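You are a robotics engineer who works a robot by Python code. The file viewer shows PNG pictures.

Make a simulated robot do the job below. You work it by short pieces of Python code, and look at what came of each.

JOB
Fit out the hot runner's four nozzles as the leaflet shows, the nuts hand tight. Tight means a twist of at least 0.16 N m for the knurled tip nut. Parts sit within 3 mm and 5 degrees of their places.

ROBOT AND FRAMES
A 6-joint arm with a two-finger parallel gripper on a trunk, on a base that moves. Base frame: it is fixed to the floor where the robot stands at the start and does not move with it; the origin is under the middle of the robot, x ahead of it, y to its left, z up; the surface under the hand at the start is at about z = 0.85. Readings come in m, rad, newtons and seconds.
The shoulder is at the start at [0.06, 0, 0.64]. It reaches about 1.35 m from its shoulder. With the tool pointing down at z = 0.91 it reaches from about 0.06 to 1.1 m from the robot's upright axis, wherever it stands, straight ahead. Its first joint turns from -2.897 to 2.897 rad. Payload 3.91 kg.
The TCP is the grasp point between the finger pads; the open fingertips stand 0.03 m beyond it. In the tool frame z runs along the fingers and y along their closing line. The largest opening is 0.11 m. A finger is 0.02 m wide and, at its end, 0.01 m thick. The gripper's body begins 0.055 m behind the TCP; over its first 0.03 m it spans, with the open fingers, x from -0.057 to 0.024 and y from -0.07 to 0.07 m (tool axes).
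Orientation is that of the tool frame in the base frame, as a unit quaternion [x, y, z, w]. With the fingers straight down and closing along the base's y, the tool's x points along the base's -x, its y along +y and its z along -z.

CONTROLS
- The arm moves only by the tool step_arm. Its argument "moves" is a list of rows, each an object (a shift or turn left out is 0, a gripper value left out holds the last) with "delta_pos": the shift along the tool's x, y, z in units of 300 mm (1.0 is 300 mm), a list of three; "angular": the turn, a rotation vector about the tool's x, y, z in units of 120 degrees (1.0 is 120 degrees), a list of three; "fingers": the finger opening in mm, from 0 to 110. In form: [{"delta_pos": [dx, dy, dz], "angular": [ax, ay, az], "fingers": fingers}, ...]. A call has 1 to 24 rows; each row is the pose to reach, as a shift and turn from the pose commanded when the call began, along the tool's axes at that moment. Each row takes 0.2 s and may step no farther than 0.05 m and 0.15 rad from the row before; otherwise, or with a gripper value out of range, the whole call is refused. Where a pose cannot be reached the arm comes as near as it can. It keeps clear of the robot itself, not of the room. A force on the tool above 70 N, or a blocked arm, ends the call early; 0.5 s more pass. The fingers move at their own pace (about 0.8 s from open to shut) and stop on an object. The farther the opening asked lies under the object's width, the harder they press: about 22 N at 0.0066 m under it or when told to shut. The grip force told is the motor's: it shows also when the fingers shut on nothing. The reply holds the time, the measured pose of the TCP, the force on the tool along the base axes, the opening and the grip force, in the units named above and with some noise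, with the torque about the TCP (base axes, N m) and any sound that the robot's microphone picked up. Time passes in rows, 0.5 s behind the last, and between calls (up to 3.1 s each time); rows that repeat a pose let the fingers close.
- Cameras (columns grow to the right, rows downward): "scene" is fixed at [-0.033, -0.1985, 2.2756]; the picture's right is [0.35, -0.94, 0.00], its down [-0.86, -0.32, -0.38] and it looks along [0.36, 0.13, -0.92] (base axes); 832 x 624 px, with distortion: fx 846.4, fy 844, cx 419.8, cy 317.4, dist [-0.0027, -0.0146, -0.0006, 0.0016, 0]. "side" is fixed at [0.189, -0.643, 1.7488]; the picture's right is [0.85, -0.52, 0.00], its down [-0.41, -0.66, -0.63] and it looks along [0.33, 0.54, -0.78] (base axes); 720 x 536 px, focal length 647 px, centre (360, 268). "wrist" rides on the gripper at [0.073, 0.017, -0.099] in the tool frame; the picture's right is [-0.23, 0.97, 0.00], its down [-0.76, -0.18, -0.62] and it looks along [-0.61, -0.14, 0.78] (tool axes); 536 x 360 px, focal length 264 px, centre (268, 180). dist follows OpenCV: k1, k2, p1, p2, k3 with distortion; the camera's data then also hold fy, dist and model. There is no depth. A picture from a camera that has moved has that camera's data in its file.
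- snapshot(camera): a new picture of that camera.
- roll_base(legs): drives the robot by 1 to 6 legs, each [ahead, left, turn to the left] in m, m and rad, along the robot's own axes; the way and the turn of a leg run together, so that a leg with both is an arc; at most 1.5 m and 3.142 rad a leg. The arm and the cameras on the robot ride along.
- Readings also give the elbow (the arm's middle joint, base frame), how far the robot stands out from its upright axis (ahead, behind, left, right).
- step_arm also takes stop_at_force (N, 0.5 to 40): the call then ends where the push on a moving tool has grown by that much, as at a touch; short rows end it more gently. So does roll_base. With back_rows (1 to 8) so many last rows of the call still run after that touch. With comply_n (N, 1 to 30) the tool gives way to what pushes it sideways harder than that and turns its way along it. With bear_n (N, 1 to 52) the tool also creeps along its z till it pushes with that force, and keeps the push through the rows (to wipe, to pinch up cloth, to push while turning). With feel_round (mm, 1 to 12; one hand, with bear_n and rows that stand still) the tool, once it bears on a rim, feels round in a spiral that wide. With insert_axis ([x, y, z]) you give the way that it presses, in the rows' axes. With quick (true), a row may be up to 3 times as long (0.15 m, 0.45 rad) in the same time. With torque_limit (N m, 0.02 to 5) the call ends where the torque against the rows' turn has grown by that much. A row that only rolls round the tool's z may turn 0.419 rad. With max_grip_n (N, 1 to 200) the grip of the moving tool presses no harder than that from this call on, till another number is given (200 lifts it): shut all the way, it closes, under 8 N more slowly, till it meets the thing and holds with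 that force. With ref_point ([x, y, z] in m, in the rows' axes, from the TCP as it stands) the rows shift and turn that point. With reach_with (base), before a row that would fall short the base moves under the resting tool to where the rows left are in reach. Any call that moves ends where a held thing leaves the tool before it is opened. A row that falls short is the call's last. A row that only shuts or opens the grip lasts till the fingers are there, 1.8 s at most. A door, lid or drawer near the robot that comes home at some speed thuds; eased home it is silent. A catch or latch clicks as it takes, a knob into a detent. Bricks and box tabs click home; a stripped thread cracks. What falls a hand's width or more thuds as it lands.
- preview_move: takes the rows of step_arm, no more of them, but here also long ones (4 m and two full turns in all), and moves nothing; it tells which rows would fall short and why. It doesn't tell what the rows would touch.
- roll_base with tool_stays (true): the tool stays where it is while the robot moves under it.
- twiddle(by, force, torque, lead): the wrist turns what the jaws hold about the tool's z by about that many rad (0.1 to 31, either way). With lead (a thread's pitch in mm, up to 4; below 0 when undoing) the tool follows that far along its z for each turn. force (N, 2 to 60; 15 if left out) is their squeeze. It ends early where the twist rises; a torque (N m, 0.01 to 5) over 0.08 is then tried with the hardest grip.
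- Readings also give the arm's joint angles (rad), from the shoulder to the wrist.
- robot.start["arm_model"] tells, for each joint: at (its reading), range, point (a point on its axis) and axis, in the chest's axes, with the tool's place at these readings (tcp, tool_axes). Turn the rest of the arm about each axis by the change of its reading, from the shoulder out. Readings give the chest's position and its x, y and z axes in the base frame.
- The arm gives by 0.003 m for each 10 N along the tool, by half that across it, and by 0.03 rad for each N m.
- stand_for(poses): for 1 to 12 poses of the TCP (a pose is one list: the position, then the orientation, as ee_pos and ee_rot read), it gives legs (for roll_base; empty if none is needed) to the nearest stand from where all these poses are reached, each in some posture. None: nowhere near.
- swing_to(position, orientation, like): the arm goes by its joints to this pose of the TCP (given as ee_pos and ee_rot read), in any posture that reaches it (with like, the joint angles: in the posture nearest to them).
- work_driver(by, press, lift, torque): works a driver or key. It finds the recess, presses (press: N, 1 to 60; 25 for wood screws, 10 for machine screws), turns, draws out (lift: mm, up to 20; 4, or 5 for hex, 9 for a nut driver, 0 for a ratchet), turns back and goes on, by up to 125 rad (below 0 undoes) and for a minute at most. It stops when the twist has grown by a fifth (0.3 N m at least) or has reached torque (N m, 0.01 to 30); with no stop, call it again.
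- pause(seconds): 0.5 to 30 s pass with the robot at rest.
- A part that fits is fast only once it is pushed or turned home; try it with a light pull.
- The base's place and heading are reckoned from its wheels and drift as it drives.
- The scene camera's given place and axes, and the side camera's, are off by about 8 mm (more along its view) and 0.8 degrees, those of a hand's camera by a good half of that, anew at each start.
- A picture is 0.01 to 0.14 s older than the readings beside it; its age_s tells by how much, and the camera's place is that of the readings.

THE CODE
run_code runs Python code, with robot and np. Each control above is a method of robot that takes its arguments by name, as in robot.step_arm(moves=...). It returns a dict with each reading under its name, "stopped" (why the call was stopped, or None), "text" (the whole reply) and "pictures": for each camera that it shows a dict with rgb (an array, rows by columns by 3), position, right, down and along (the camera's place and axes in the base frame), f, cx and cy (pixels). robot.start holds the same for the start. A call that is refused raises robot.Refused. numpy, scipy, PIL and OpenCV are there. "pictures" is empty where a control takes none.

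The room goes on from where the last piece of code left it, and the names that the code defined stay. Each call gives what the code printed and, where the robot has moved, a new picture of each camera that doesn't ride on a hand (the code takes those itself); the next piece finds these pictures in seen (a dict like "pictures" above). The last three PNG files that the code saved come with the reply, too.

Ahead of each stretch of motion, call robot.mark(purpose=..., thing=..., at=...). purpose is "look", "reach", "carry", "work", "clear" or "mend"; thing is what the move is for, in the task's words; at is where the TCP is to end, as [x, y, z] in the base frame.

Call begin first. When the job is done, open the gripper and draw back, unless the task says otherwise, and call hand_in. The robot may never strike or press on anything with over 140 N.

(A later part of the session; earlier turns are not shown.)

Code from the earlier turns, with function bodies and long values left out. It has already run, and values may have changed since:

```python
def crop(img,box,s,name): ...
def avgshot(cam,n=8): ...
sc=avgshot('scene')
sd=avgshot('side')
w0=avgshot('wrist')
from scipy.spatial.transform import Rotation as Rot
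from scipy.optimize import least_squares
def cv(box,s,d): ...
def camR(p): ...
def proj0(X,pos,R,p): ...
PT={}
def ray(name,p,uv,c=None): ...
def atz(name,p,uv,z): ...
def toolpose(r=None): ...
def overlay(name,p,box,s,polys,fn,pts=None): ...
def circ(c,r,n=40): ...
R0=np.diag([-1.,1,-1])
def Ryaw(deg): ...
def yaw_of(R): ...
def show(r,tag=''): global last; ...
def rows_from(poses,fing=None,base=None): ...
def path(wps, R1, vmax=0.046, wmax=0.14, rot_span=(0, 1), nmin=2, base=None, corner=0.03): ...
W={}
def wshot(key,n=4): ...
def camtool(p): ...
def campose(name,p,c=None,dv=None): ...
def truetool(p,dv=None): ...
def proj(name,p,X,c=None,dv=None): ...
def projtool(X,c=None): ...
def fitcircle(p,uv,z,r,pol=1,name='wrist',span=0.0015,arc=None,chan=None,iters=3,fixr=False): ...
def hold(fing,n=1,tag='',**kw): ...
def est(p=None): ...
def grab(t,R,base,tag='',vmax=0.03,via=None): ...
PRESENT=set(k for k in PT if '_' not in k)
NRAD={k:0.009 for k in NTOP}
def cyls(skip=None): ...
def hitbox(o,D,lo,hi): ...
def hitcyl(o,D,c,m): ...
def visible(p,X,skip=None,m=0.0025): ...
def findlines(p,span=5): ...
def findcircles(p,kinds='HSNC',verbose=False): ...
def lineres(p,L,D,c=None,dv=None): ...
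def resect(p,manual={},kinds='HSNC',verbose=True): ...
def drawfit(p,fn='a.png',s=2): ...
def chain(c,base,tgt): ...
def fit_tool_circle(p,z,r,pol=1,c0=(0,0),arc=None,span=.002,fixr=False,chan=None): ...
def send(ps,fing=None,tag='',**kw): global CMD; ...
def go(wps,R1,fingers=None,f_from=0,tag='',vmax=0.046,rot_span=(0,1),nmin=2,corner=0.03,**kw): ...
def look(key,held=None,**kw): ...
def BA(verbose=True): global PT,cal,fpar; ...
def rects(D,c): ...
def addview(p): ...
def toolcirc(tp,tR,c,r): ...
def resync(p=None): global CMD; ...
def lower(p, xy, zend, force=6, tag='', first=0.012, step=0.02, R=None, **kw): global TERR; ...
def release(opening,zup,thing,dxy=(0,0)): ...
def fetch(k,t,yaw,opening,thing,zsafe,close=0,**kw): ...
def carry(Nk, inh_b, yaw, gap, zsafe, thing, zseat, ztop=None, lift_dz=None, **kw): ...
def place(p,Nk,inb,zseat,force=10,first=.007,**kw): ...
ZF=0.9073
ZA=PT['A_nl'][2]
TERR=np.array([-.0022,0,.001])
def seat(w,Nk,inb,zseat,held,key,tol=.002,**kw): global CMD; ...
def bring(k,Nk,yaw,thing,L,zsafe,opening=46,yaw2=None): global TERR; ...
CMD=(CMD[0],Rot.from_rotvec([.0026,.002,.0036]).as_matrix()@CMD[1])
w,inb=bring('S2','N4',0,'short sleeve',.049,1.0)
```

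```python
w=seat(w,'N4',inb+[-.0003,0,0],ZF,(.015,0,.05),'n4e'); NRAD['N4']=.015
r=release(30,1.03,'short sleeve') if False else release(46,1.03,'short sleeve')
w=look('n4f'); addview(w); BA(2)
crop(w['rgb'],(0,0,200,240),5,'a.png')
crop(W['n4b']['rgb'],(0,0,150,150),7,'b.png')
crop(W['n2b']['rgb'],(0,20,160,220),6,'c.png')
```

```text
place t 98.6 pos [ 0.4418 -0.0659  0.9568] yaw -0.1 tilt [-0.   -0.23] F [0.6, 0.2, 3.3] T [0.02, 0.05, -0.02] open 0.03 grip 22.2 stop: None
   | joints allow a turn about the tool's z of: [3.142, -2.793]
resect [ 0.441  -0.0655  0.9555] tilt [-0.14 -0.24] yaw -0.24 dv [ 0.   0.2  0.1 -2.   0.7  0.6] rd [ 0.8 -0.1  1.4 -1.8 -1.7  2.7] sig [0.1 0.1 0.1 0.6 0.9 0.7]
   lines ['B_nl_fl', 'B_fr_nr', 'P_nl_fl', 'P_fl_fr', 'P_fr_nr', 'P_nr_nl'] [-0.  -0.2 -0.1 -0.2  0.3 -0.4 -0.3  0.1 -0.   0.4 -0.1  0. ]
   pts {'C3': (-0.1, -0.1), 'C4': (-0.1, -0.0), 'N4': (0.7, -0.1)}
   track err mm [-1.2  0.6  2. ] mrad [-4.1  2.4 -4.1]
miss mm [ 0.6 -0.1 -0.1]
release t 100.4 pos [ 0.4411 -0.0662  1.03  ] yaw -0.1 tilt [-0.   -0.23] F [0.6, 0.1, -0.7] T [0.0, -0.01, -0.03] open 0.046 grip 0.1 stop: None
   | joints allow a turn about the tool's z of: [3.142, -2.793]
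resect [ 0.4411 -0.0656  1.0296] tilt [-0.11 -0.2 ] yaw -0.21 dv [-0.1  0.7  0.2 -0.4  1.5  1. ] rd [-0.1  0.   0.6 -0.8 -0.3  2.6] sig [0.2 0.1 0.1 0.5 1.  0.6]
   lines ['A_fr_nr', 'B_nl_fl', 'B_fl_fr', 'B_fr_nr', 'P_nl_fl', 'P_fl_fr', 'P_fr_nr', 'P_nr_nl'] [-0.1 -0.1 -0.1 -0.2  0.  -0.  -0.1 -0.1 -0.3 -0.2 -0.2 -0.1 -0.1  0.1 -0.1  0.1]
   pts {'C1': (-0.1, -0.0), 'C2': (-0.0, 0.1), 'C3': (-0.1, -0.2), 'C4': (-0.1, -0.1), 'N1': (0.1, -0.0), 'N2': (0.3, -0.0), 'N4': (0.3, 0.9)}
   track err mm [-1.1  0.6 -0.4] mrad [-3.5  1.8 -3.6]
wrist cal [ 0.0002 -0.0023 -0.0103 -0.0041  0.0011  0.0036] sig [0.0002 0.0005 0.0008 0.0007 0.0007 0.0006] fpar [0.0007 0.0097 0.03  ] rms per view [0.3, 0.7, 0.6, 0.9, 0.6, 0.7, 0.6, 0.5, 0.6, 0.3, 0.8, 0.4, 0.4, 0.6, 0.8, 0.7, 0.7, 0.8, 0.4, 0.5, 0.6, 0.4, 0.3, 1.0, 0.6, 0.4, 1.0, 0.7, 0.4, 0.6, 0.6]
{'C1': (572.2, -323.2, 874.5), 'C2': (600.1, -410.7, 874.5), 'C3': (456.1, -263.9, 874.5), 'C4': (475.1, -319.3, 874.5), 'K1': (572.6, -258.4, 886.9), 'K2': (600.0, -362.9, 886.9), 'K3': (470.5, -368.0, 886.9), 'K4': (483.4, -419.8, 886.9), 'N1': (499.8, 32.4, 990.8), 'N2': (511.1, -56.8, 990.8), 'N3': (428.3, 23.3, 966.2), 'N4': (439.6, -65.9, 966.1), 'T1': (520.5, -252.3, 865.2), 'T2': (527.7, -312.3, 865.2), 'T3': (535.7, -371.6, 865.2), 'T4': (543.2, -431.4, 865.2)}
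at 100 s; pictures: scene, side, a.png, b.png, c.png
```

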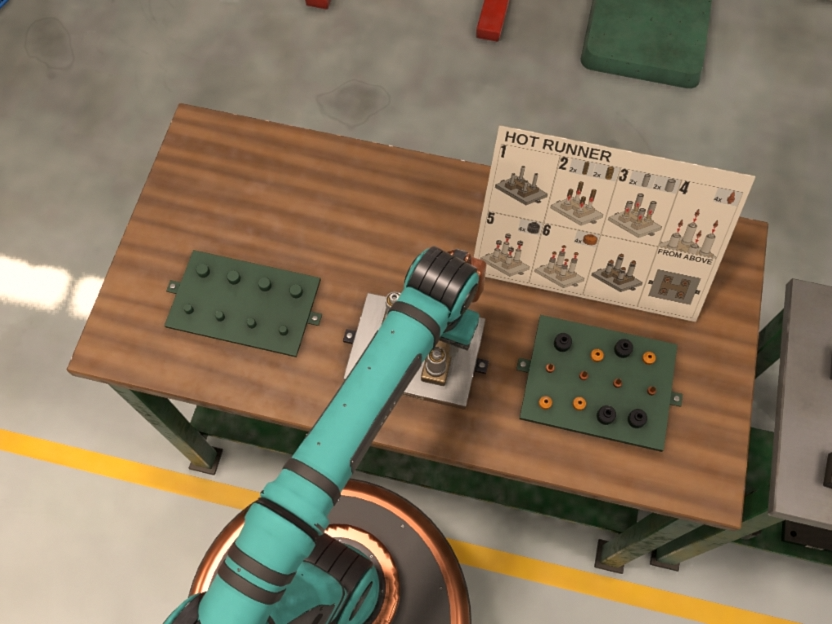

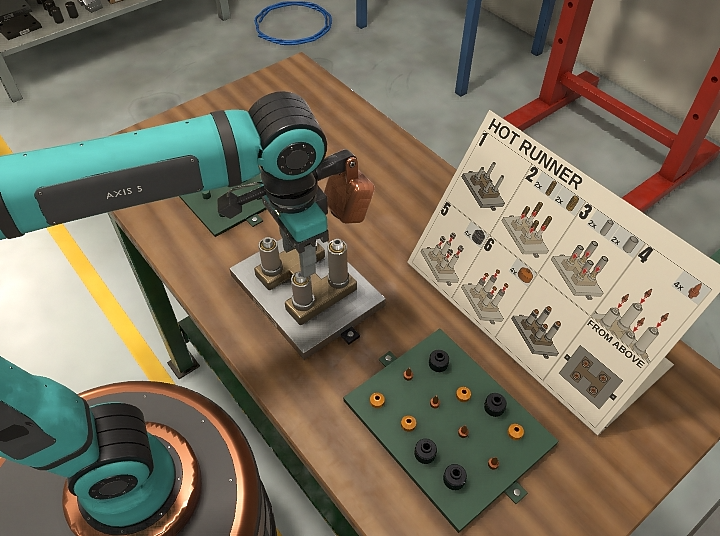

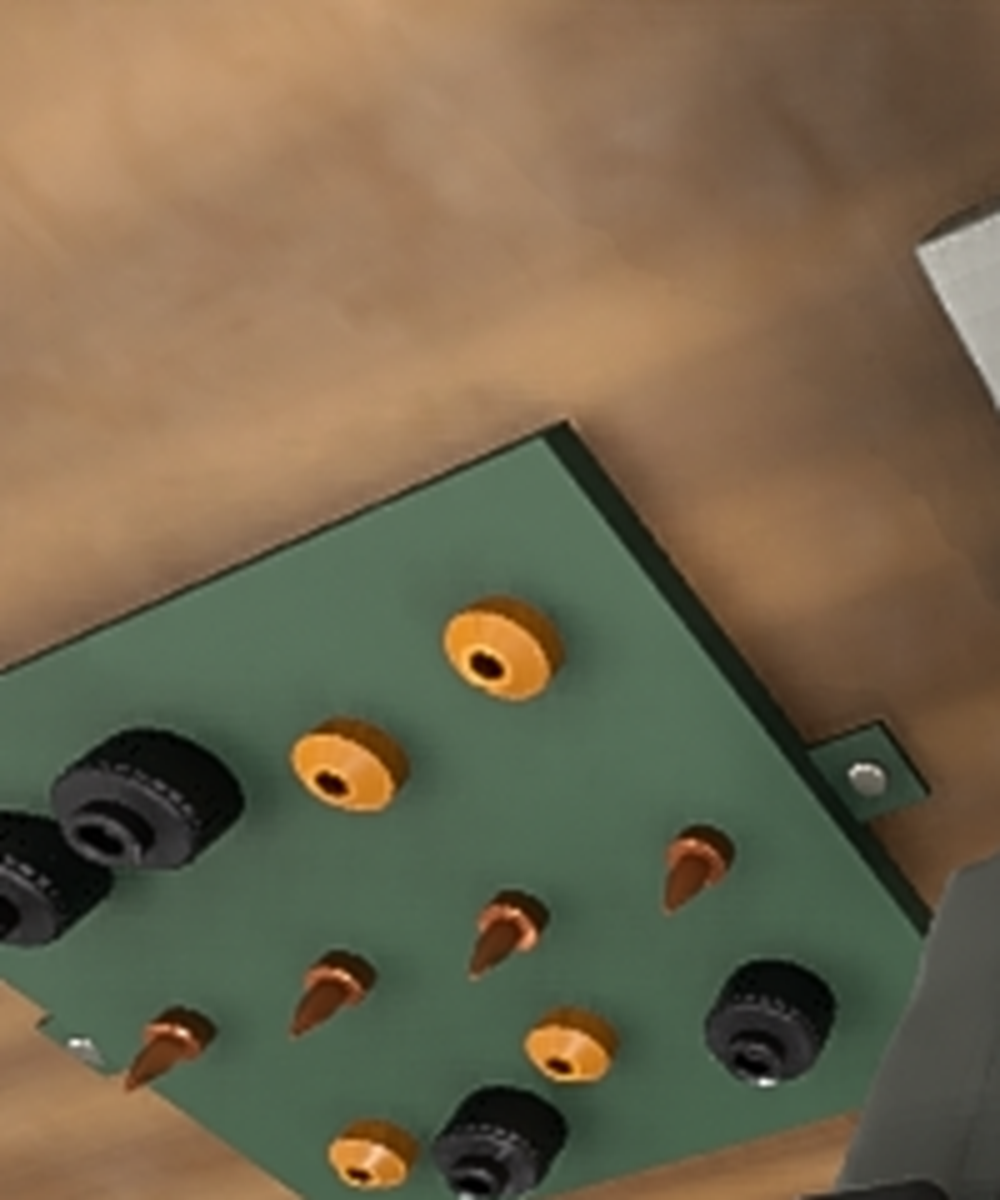

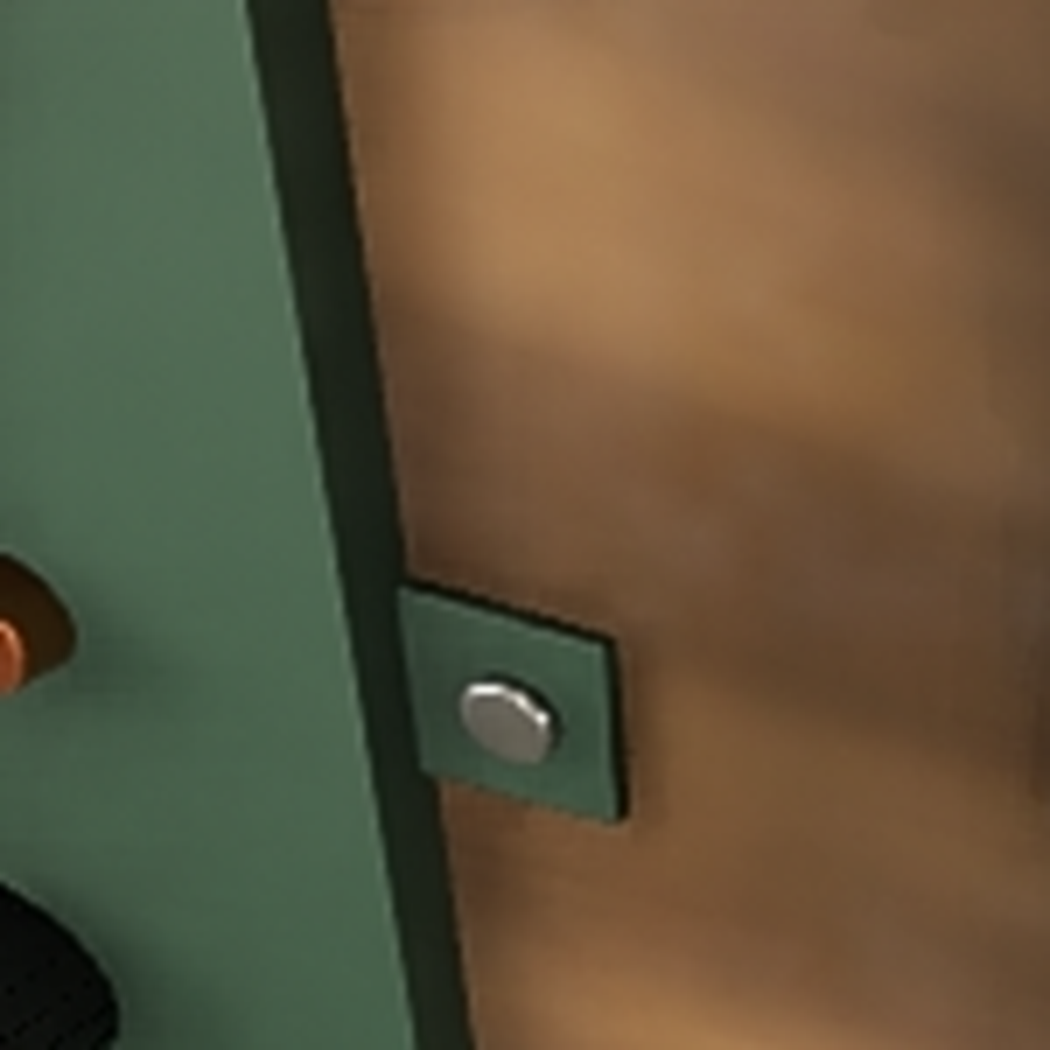

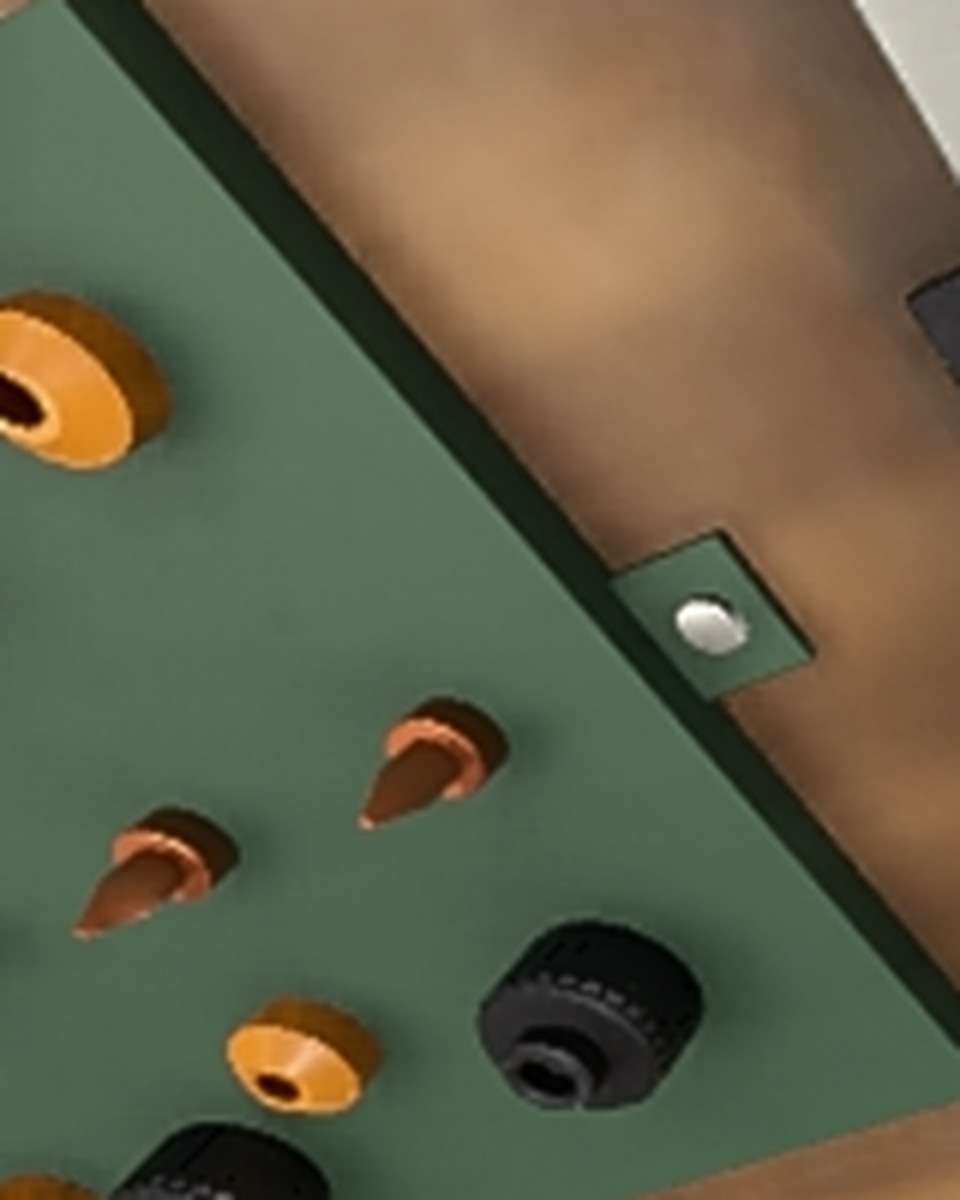

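```python
def tri(obs,x0):
    f=lambda X: np.concatenate([proj(n,p,X)[0]-uv for n,p,uv in obs]); s=least_squares(f,x0,x_scale=1e-3); return s.x,s.fun.round(1)
ap={'T1':[('wrist',W['n4f'],(669/5,910/5)),('wrist',W['n2b'],(366/6,20+824/6)),('wrist',w0,(143/5,266/5)),('side',sd,(335+408/5.5,320+264/5.5))],
    'T2':[('wrist',W['n4f'],(473/5,975/5)),('wrist',W['n2b'],(80/6,20+934/6)),('side',sd,(335+558/5.5,320+418/5.5))]}
for k,o in ap.items(): print(k,tri(o,PT[k]),PT[k])
ZB=PT['B_nl'][2]; print('ZB',ZB,'ZA',PT['A_nl'][2],'plate',PT['P_nl'][2])
def prof(c,pr): return [circ((c[0],c[1],ZB+h),r) for h,r in pr]
tip=[(0,.0072),(.006,.0072),(.006,.0045),(.015,.0045),(.027,.0005)]
nut=[(0,.016),(.018,.016),(.026,.007),(.026,.0045)]
cap=[(0,.0115),(.009,.0115),(.014,.005),(.014,.0033)]
pol=sum([prof(PT[k],tip if k[0]=='T' else nut if k[0]=='K' else cap) for k in PT if k[0] in 'TKC'],[])
overlay('wrist',W['n2b'],(0,125,125,215),10,pol,'a.png')
overlay('wrist',W['n4c'],(15,35,85,130),11,pol,'b.png')
crop(W['n4f']['rgb'],(0,215,200,360),5,'c.png')
```

```text
T1 (array([ 0.5202, -0.2524,  0.8871]), array([-0.4,  0. ,  0.2, -0. ,  0.1, -0. , -0.1, -0.1])) [ 0.5205 -0.2523  0.8652]
T2 (array([ 0.5279, -0.3122,  0.8869]), array([-0.3,  0. ,  0.2,  0. , -0.1, -0. ])) [ 0.5277 -0.3123  0.8652]
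ZB 0.8606572487038207 ZA 0.8567658702600864 plate 0.8703822076937494
at 100 s; pictures: a.png, b.png, c.png
```

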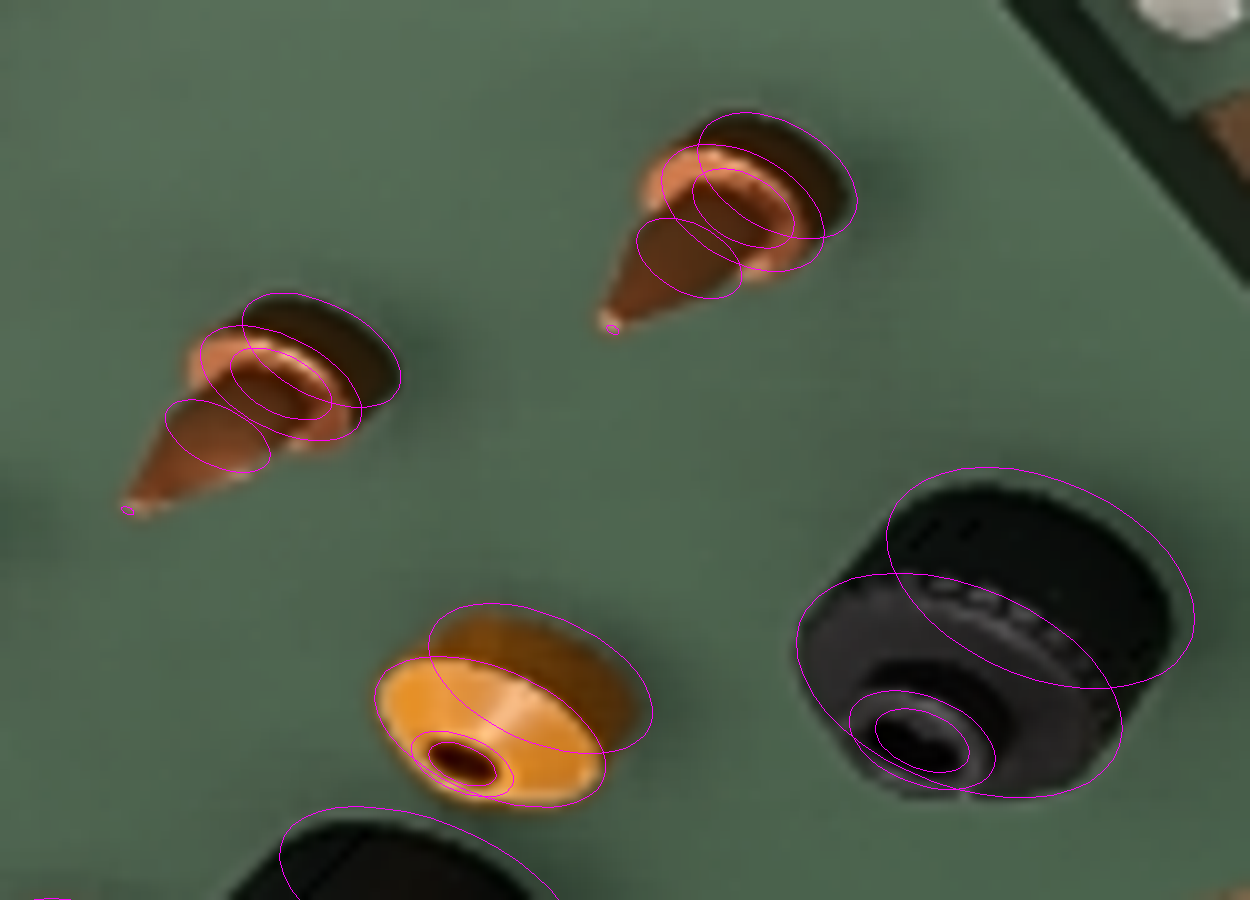

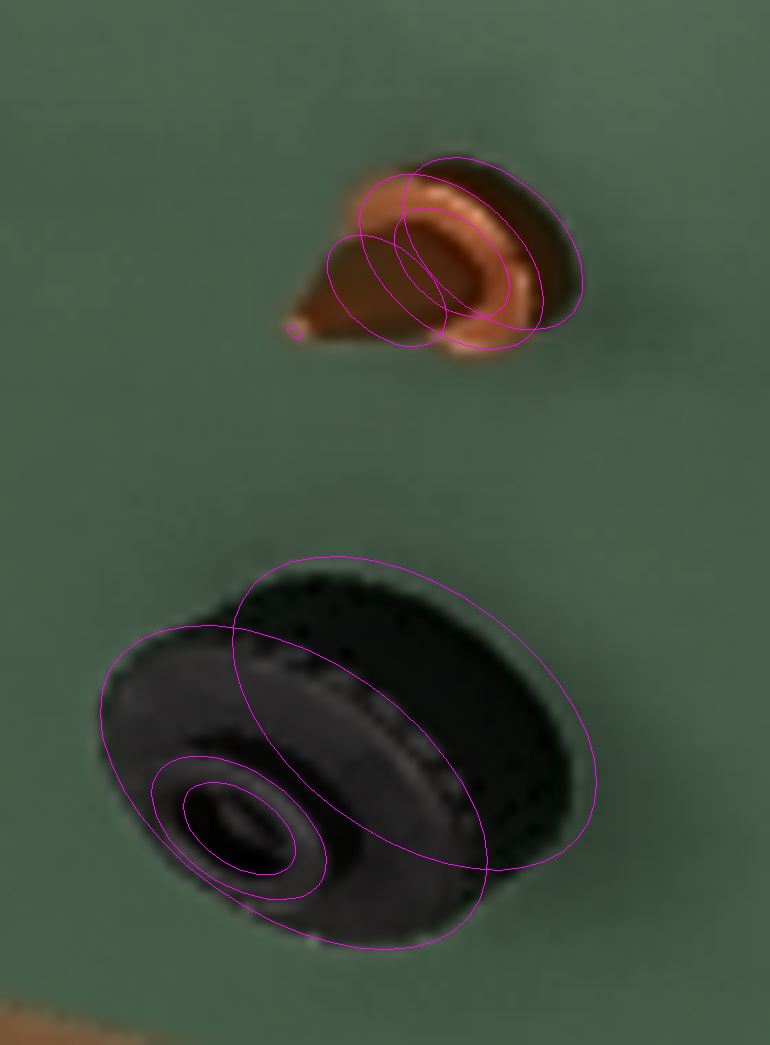

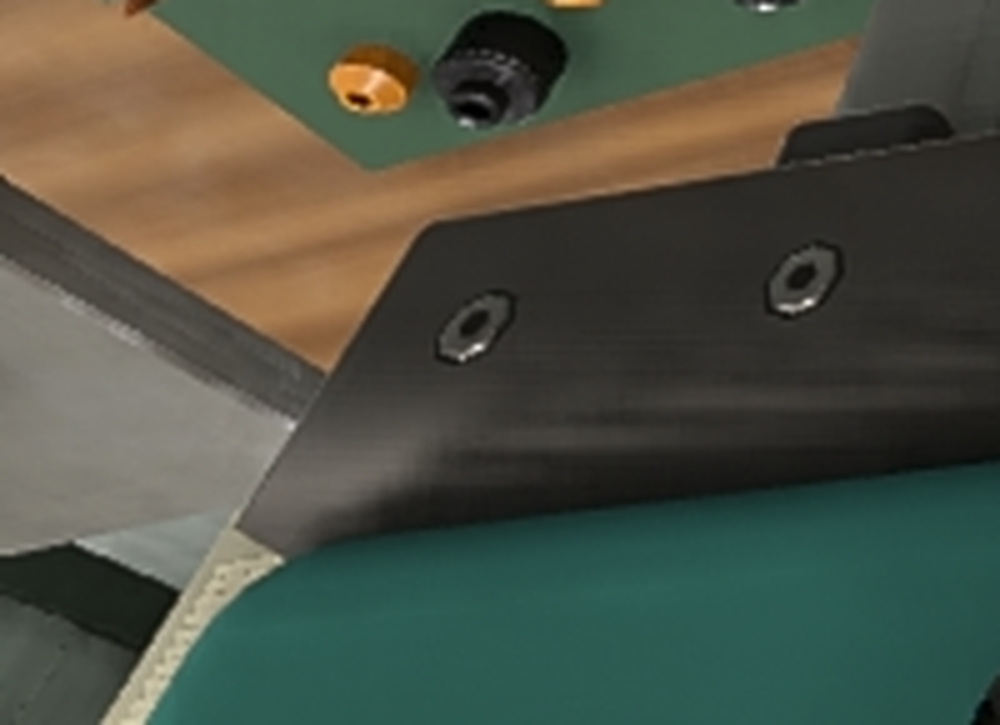

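```python
tp,tR=truetool(W['h4'])
X,e=tri([('scene',sc,(302,243)),('side',sd,(252,115))],[.5,.2,1.1]); print('copper block in tool frame',(X-tp)@tR,e)
n=np.cross(PT['L_br']-PT['L_bl'],PT['L_tl']-PT['L_bl']); n/=np.linalg.norm(n); n*=np.sign(n[2])
for k in('K1','K2','C2'): print(k,'distance of block centre from leaflet',(np.r_[PT[k][:2],.892]+R0@((X-tp)@tR)-PT['L_bl'])@n)
CMD=(CMD[0],Rot.from_rotvec([-.003,.001,-.0036]).as_matrix()@CMD[1])
TERR=np.array([-.001,0,.0008])
PT['T1'][:2]=[.5203,-.2524]
t=np.r_[PT['T1'][:2],ZB+.0315]
robot.mark(purpose='reach',thing='tip',at=[float(v) for v in t])
c=t-TERR
r=go([[CMD[0][0]+.02,CMD[0][1]-.06,1.03],[c[0],c[1],.99],c+[0,0,.04]],R0,fingers=30,f_from=2,corner=.04)
w=look('t1p'); drawfit(w,'a.png')
pol=sum([prof(PT[k],[(0,.0072),(.008,.0072),(.008,.0045),(.0264,.0005)]) for k in('T1','T2')],[])
overlay('wrist',w,(170,70,310,160),8,pol,'b.png')
```

```text
copper block in tool frame [-0.0763 -0.0296 -0.0818] [-0.5  1.3  1.1 -0.8]
K1 distance of block centre from leaflet 0.08767204478035509
K2 distance of block centre from leaflet 0.07545070911411295
C2 distance of block centre from leaflet 0.08048287408244799
 t 103.0 pos [ 0.5184 -0.2531  0.9311] yaw -0.1 tilt [-0.   -0.11] F [0.5, 0.2, -0.3] T [-0.01, 0.03, 0.01] open 0.0298 grip 0.2 stop: None
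   | joints allow a turn about the tool's z of: [3.491, -2.443]
resect [ 0.5182 -0.2542  0.9319] tilt [-0.13 -0.06] yaw -0.22 dv [-0.8 -0.8 -1.1  0.  -1.3  1.6] rd [-0.6  0.3 -1.9 -0.9 -3.6  3.4] sig [0.1 0.1 0.1 0.7 1.2 0.6]
   lines ['B_nl_fl', 'B_fl_fr', 'B_fr_nr', 'B_nr_nl', 'P_fl_fr', 'P_fr_nr'] [-0.6 -0.9  0.1  0.2  0.  -0.2  0.2  0.  -0.1 -0.2  0.  -0.4]
   pts {'C2': (0.1, 0.1), 'C3': (0.1, 0.1), 'C4': (0.2, -0.1)}
   track err mm [-3.1 -1.8  0.5] mrad [-1.1  2.3 -3.8]
at 103 s; pictures: scene, side, a.png, b.png
```

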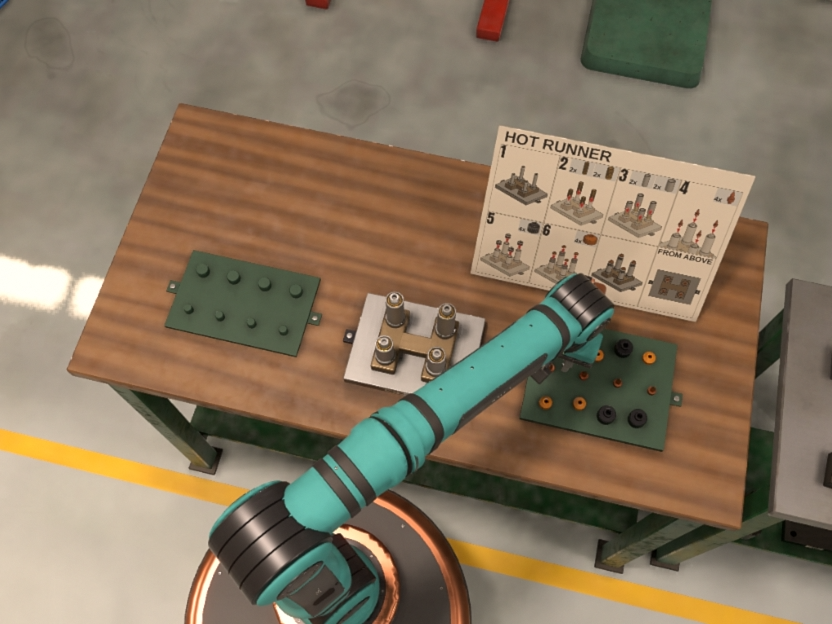

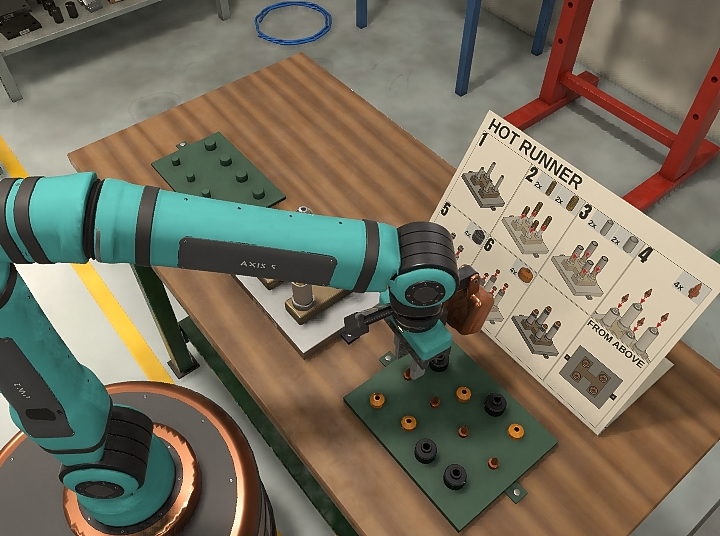

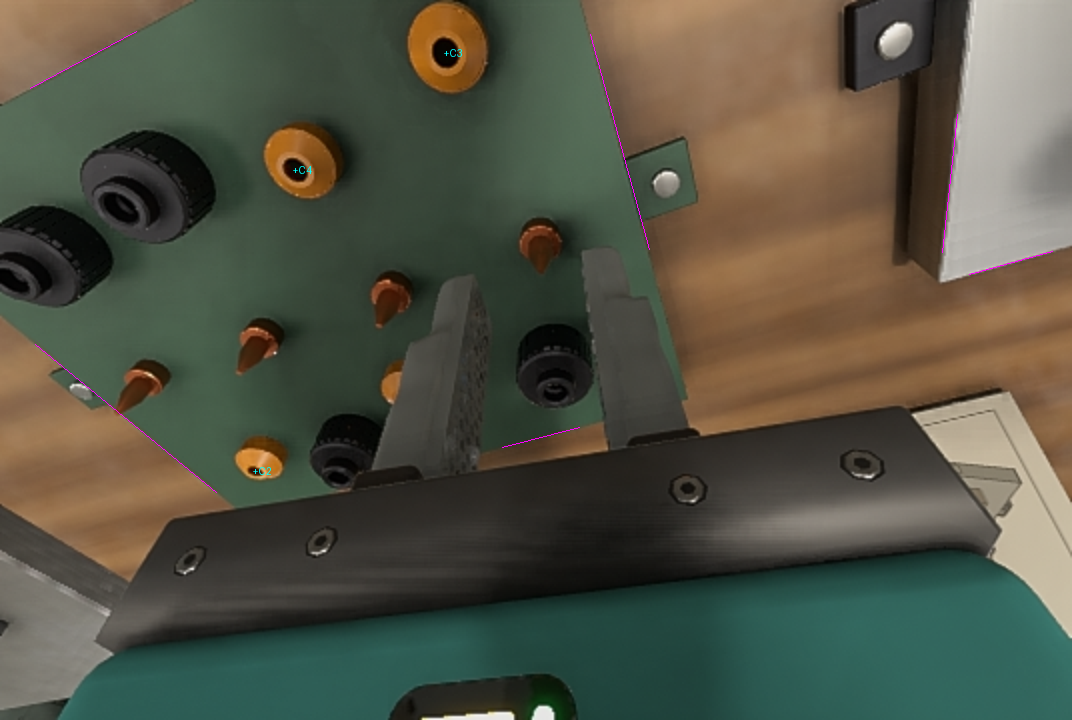

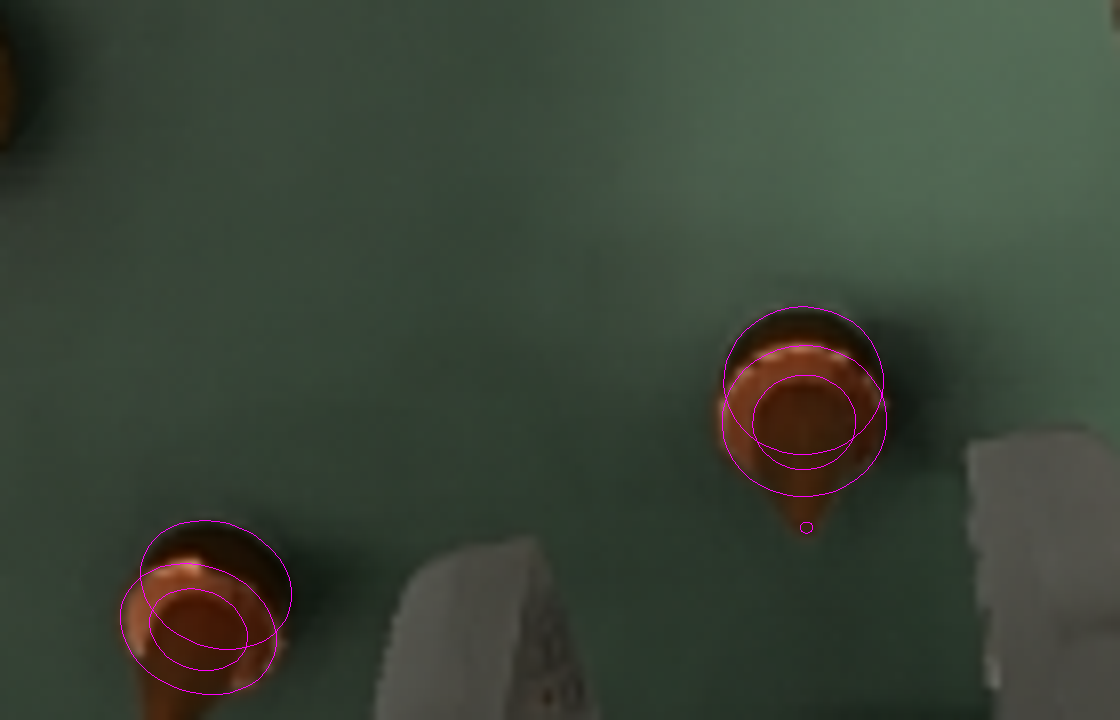

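```python
addview(w)
def grip_from(p,t,close=0,tag='grip',**kw):
    global TERR
    TERR=truetool(p)[0]-CMD[0]; c=np.array(t)-TERR
    ps=path([np.r_[c[:2],c[2]+.6*(CMD[0][2]-c[2])],c],CMD[1],base=CMD,vmax=.016,corner=.008); ps.append(ps[-1])
    return send(ps,[None]*(len(ps)-1)+[close],tag,**kw)
r=grip_from(w,t+[0,-.0003,0])
PRESENT.discard('T1'); w=look('t1g',held=(.008,0,.04)); tp,tR=truetool(w); inh=(np.r_[PT['T1'][:2],ZB]-tp)@tR; print('collar foot in hand',inh); addview(w)
def tipprof(tp,tR,f): return [toolcirc(tp,tR,f-[0,0,h],r) for h,r in[(-.009,.0034),(0,.0072),(.008,.0072),(.008,.0045),(.0264,.0005)]]
overlay('wrist',w,(235,95,305,185),8,tipprof(tp,tR,inh),'a.png')
inb=np.array([inh[0],.0003,inh[2]])
assert .012<r['opening']<.017
TERR=np.array([-.001,0,.0012])
t=carry('N1',inb,0,.022,1.025,'tip',PT['N1'][2],lift_dz=.14)
w=look('t1a',held=(.008,0,.04)); addview(w); tp,tR=truetool(w)
overlay('wrist',w,(235,75,305,185),8,tipprof(tp,tR,inb)+[circ(PT['N1'],.0037),circ(PT['N1'],.0075)],'b.png')
crop(w['rgb'],(235,75,305,185),8,'c.png')
print('miss mm',((tp+tR@inb-PT['N1'])*1000).round(1))
```

```text
grip t 104.7 pos [ 0.5245 -0.2511  0.893 ] yaw -0.2 tilt [ 0.11 -0.  ] F [-0.6, -3.5, 1.2] T [-0.11, -0.02, -0.02] open 0.0128 grip 21.8 stop: None
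   | joints allow a turn about the tool's z of: [3.491, -2.443]
resect [ 0.5224 -0.2521  0.8921] tilt [0.14 0.13] yaw -0.24 dv [-0.3 -0.2 -0.1  0.9 -0.3  0.8] rd [ 1.8  0.8  0.8 -1.3  0.1  1. ] sig [0.1 0.1 0.1 0.7 1.1 0.9]
   lines ['B_nl_fl', 'B_fr_nr', 'P_fr_nr'] [-0.4 -0.2 -0.  -0.  -0.4  0.1]
   pts {'C1': (0.1, -0.1), 'C3': (0.1, -0.1), 'C4': (0.1, -0.1)}
   track err mm [-1.  -1.2  0.5] mrad [ 2.2 -2.4 -4.2]
collar foot in hand [ 0.0022 -0.0004  0.0314]
carry t 107.9 pos [0.5024 0.0324 1.0443] yaw -0.2 tilt [0.11 0.11] F [-0.3, -1.0, -0.7] T [-0.01, 0.04, 0.02] open 0.0128 grip 22.3 stop: None
   | joints allow a turn about the tool's z of: [2.793, -2.967]
resect [0.5013 0.0314 1.0436] tilt [0.04 0.19] yaw -0.21 dv [ 0.1  0.8 -0.5 -1.  -0.1  0.9] rd [ 1.1  1.8  0.2 -2.2 -1.3  0.6] sig [0.3 0.2 0.2 0.8 1.1 0.5]
   lines ['A_fl_fr', 'A_fr_nr', 'B_nl_fl', 'B_fl_fr', 'P_nl_fl', 'P_fl_fr', 'P_fr_nr'] [-0.1 -0.1 -0.1  0.2  0.1  0.   0.  -0.1  0.2 -0.1  0.   0.   0.1  0. ]
   pts {'C1': (0.1, 0.1)}
   track err mm [-1.6 -0.7  0.5] mrad [ 3.3 -0.8 -3.7]
miss mm [-0.6 -0.6 21.3]
at 108 s; pictures: scene, side, a.png, b.png, c.png
```

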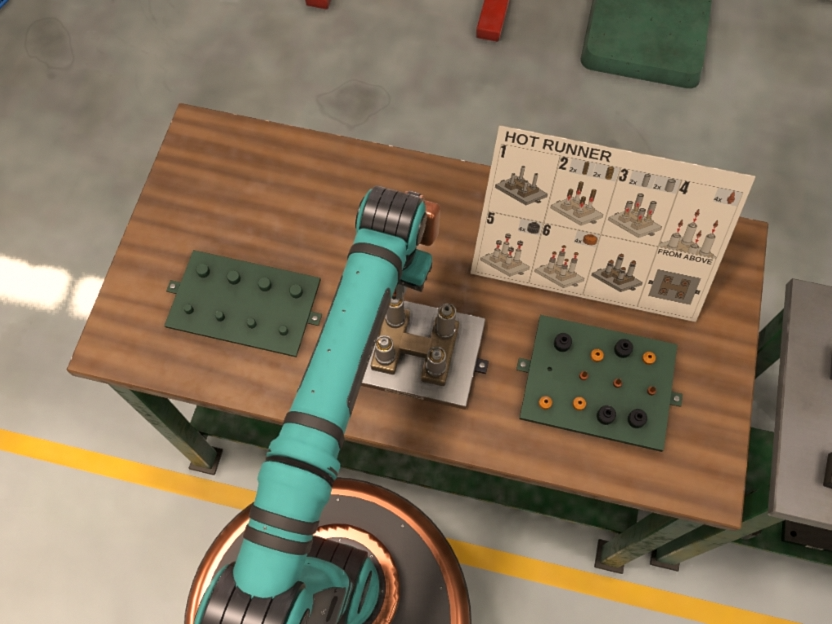

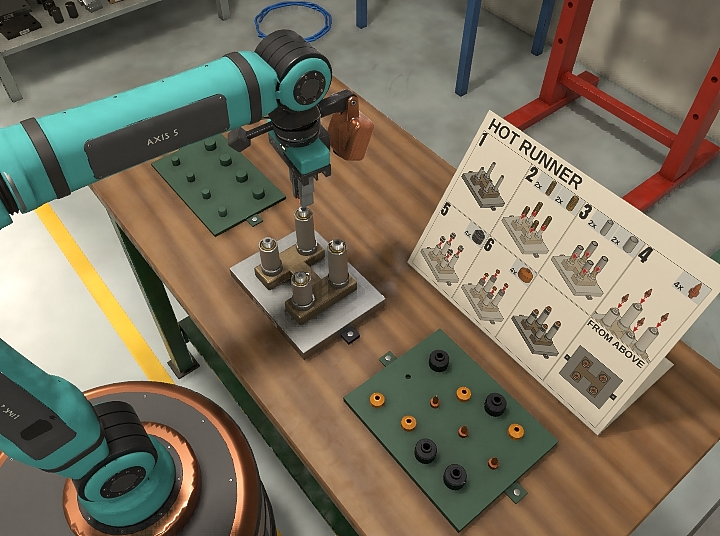

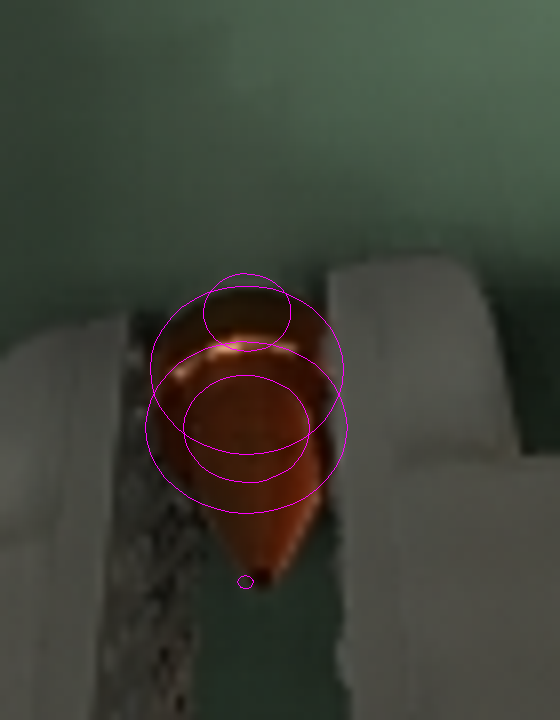

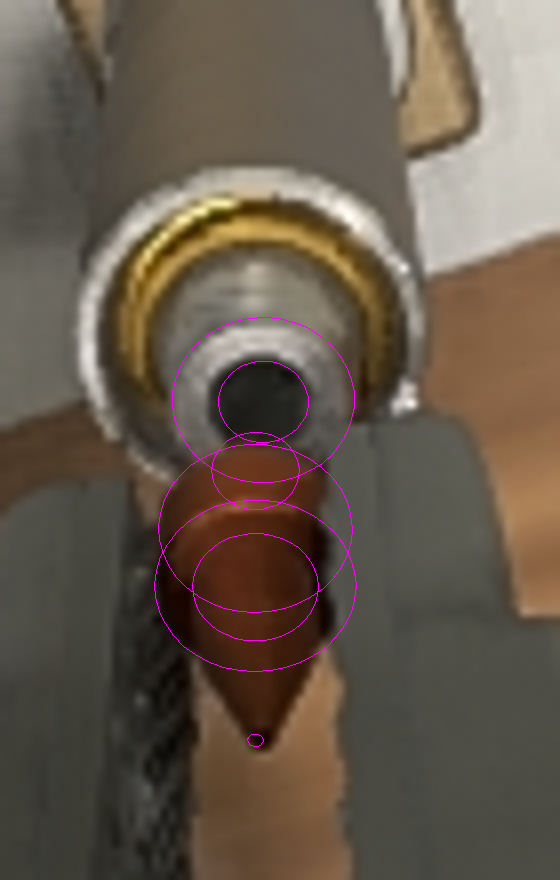

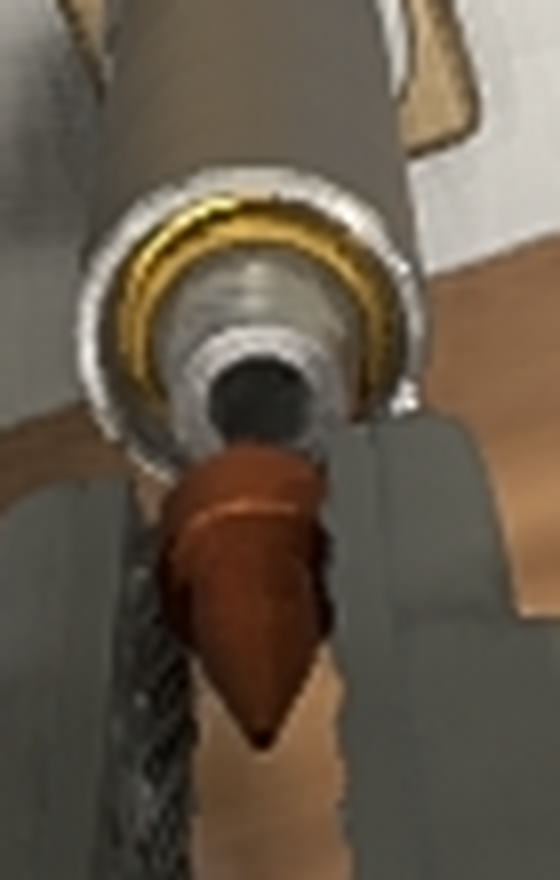

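```python
def ease(p,xy,zend,zslow,force=4,step=.0012,tag='ease',**kw):
    global TERR
    TERR=truetool(p)[0]-CMD[0]; t=np.r_[xy,zend]-TERR; zs=zslow-TERR[2]; z0=CMD[0][2]
    zz=list(np.linspace(z0,zs,max(1,int(np.ceil((z0-zs)/.005)))+1)[1:]) if z0>zs+.001 else []
    z1=zz[-1] if zz else z0
    zz+=list(np.linspace(z1,t[2],max(1,int(np.ceil((z1-t[2])/step)))+1)[1:])
    r=send([(np.r_[t[:2],z],CMD[1]) for z in zz],None,tag,stop_at_force=force,**kw)
    if r['stopped']: resync()
    return r
w=look('t1a2',held=(.008,0,.04)); tp,tR=truetool(w)
f=fitcircle(w,proj('wrist',w,PT['N1'])[0],PT['N1'][2],.004,1,arc=np.arange(50,310,6),span=.0012); print(f['c'],f['r'],PT['N1'])
inb=np.array([.0023,.0001,.0314]); xy=(f['c'][:2]+PT['N1'][:2])/2-(tR@inb)[:2]; ZN=PT['N1'][2]
r=ease(w,xy,ZN+inb[2]-.001,ZN+inb[2]+.011)
w=look('t1b',held=(.008,0,.04)); tp,tR=truetool(w); print('miss mm',((tp+tR@inb-PT['N1'])*1000).round(1))
overlay('wrist',w,(235,85,305,185),8,tipprof(tp,tR,inb)[1:]+[circ(PT['N1'],.0075)],'b.png')
```

```text
resect [0.5013 0.0314 1.0436] tilt [0.04 0.19] yaw -0.21 dv [ 0.1  0.8 -0.5 -1.  -0.1  0.9] rd [ 1.1  1.8  0.2 -2.2 -1.3  0.6] sig [0.3 0.2 0.2 0.8 1.1 0.5]
   lines ['A_fl_fr', 'A_fr_nr', 'B_nl_fl', 'B_fl_fr', 'P_nl_fl', 'P_fl_fr', 'P_fr_nr'] [-0.1 -0.1 -0.1  0.2  0.1  0.   0.  -0.1  0.2 -0.1  0.   0.   0.1  0. ]
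   pts {'C1': (0.1, 0.1)}
   track err mm [-1.6 -0.7  0.5] mrad [ 3.2 -0.8 -3.7]
[0.4998 0.0321 0.9908] 0.004301312389338489 [0.4998 0.0324 0.9908]
ease t 110.5 pos [0.5023 0.0338 1.0282] yaw -0.2 tilt [0.   0.11] F [-1.2, 0.1, 0.1] T [0.01, 0.01, 0.01] open 0.0128 grip 21.8 stop: stopped in row 11: the force on the tool changed by as much as was asked; the commanded pose now lies on the row's line, as far along as the tool got
   | joints allow a turn about the tool's z of: [2.793, -2.967]
   | stopped in row 11: the force on the tool changed by as much as was asked; the commanded pose now lies on the row's line, as far along as the tool got
resect [0.5025 0.0322 1.0279] tilt [-0.06  0.14] yaw -0.22 dv [ 0.1 -0.2  0.4 -0.5 -0.5 -0.4] rd [-0.1  1.4  0.8 -1.  -1.5 -0.4] sig [0.2 0.2 0.2 0.8 1.1 0.5]
   lines ['A_fl_fr', 'A_fr_nr', 'B_nl_fl', 'B_fl_fr', 'P_nl_fl', 'P_fl_fr', 'P_fr_nr'] [-0.   0.  -0.1  0.1  0.1  0.  -0.  -0.   0.1 -0.   0.   0.1  0.1  0.1]
   pts {'C1': (-0.0, -0.1)}
   track err mm [-1.5 -1.6  0.6] mrad [ 2.4  1.  -3.9]
miss mm [ 0.4 -0.   5.6]
at 111 s; pictures: scene, side, b.png
```

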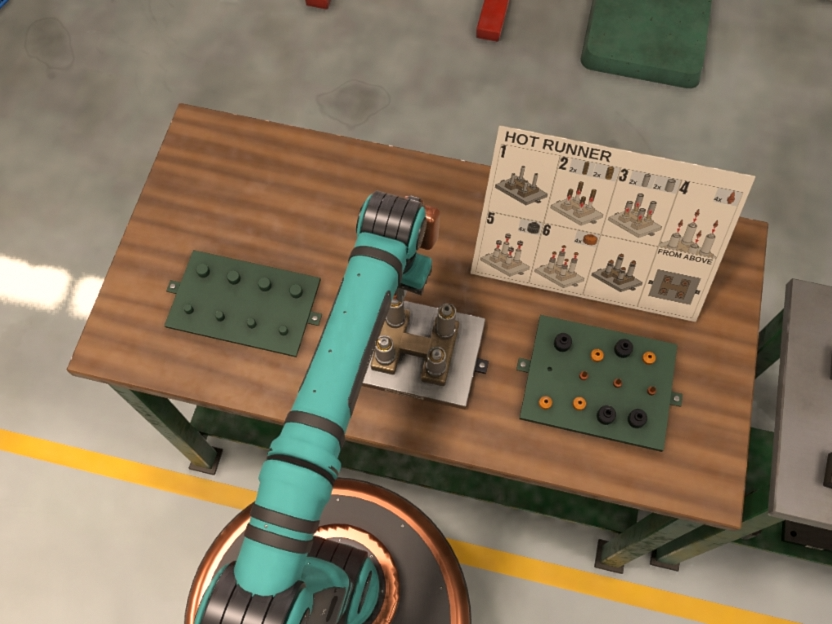

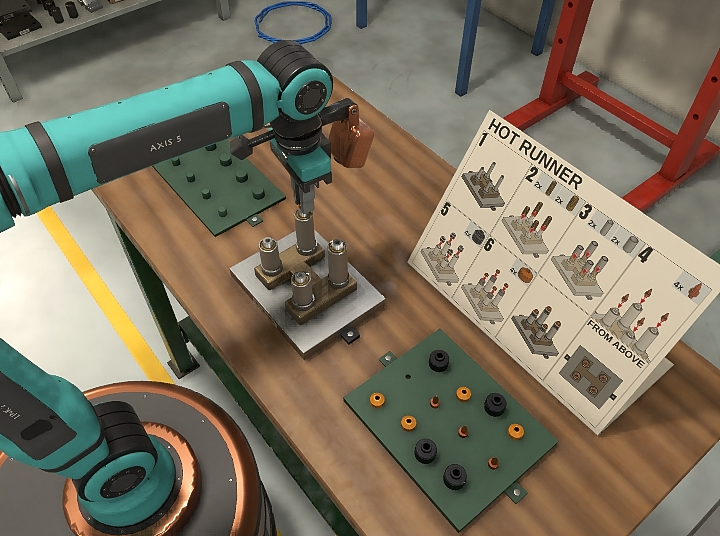

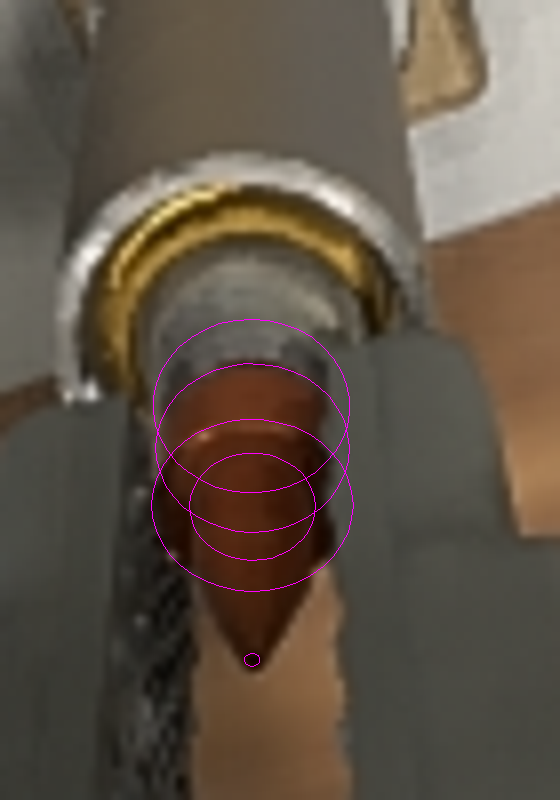

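```python
CMD=(tp-np.array([-.0015,-.0007,.0005]),CMD[1]); w['err']=tp-CMD[0]
r=ease(w,tp[:2]+[-.0004,0],ZN+inb[2]-.0015,tp[2],force=9,step=.001)
w=look('t1c',held=(.008,0,.04)); tp,tR=truetool(w); print('miss mm',((tp+tR@inb-PT['N1'])*1000).round(1))
overlay('wrist',w,(235,85,305,185),8,tipprof(tp,tR,inb)[1:]+[circ(PT['N1'],.0075)],'b.png')
```

```text
ease t 112.4 pos [0.5012 0.0326 1.0226] yaw -0.2 tilt [ 0.11 -0.  ] F [-0.5, -2.1, 0.6] T [-0.05, -0.02, -0.01] open 0.0128 grip 22.3 stop: None
   | joints allow a turn about the tool's z of: [2.793, -2.967]
resect [0.5022 0.0326 1.022 ] tilt [-0.01  0.02] yaw -0.19 dv [-0.5 -0.3  0.4 -1.7 -1.2 -1.1] rd [-1.5 -0.2  1.  -2.  -3.4 -1.7] sig [0.3 0.2 0.2 0.8 1.2 0.5]
   lines ['A_fl_fr', 'A_fr_nr', 'B_nl_fl', 'B_fl_fr', 'P_nl_fl', 'P_fl_fr', 'P_fr_nr'] [ 0.   0.   0.2  0.2  0.1 -0.1 -0.  -0.1  0.2  0.2  0.   0.   0.1  0.1]
   pts {'C1': (0.0, 0.1)}
   track err mm [-1.4 -0.3  1.8] mrad [ 0.3  0.2 -3.4]
miss mm [ 0.1  0.3 -0.2]
at 112 s; pictures: scene, side, b.png
```

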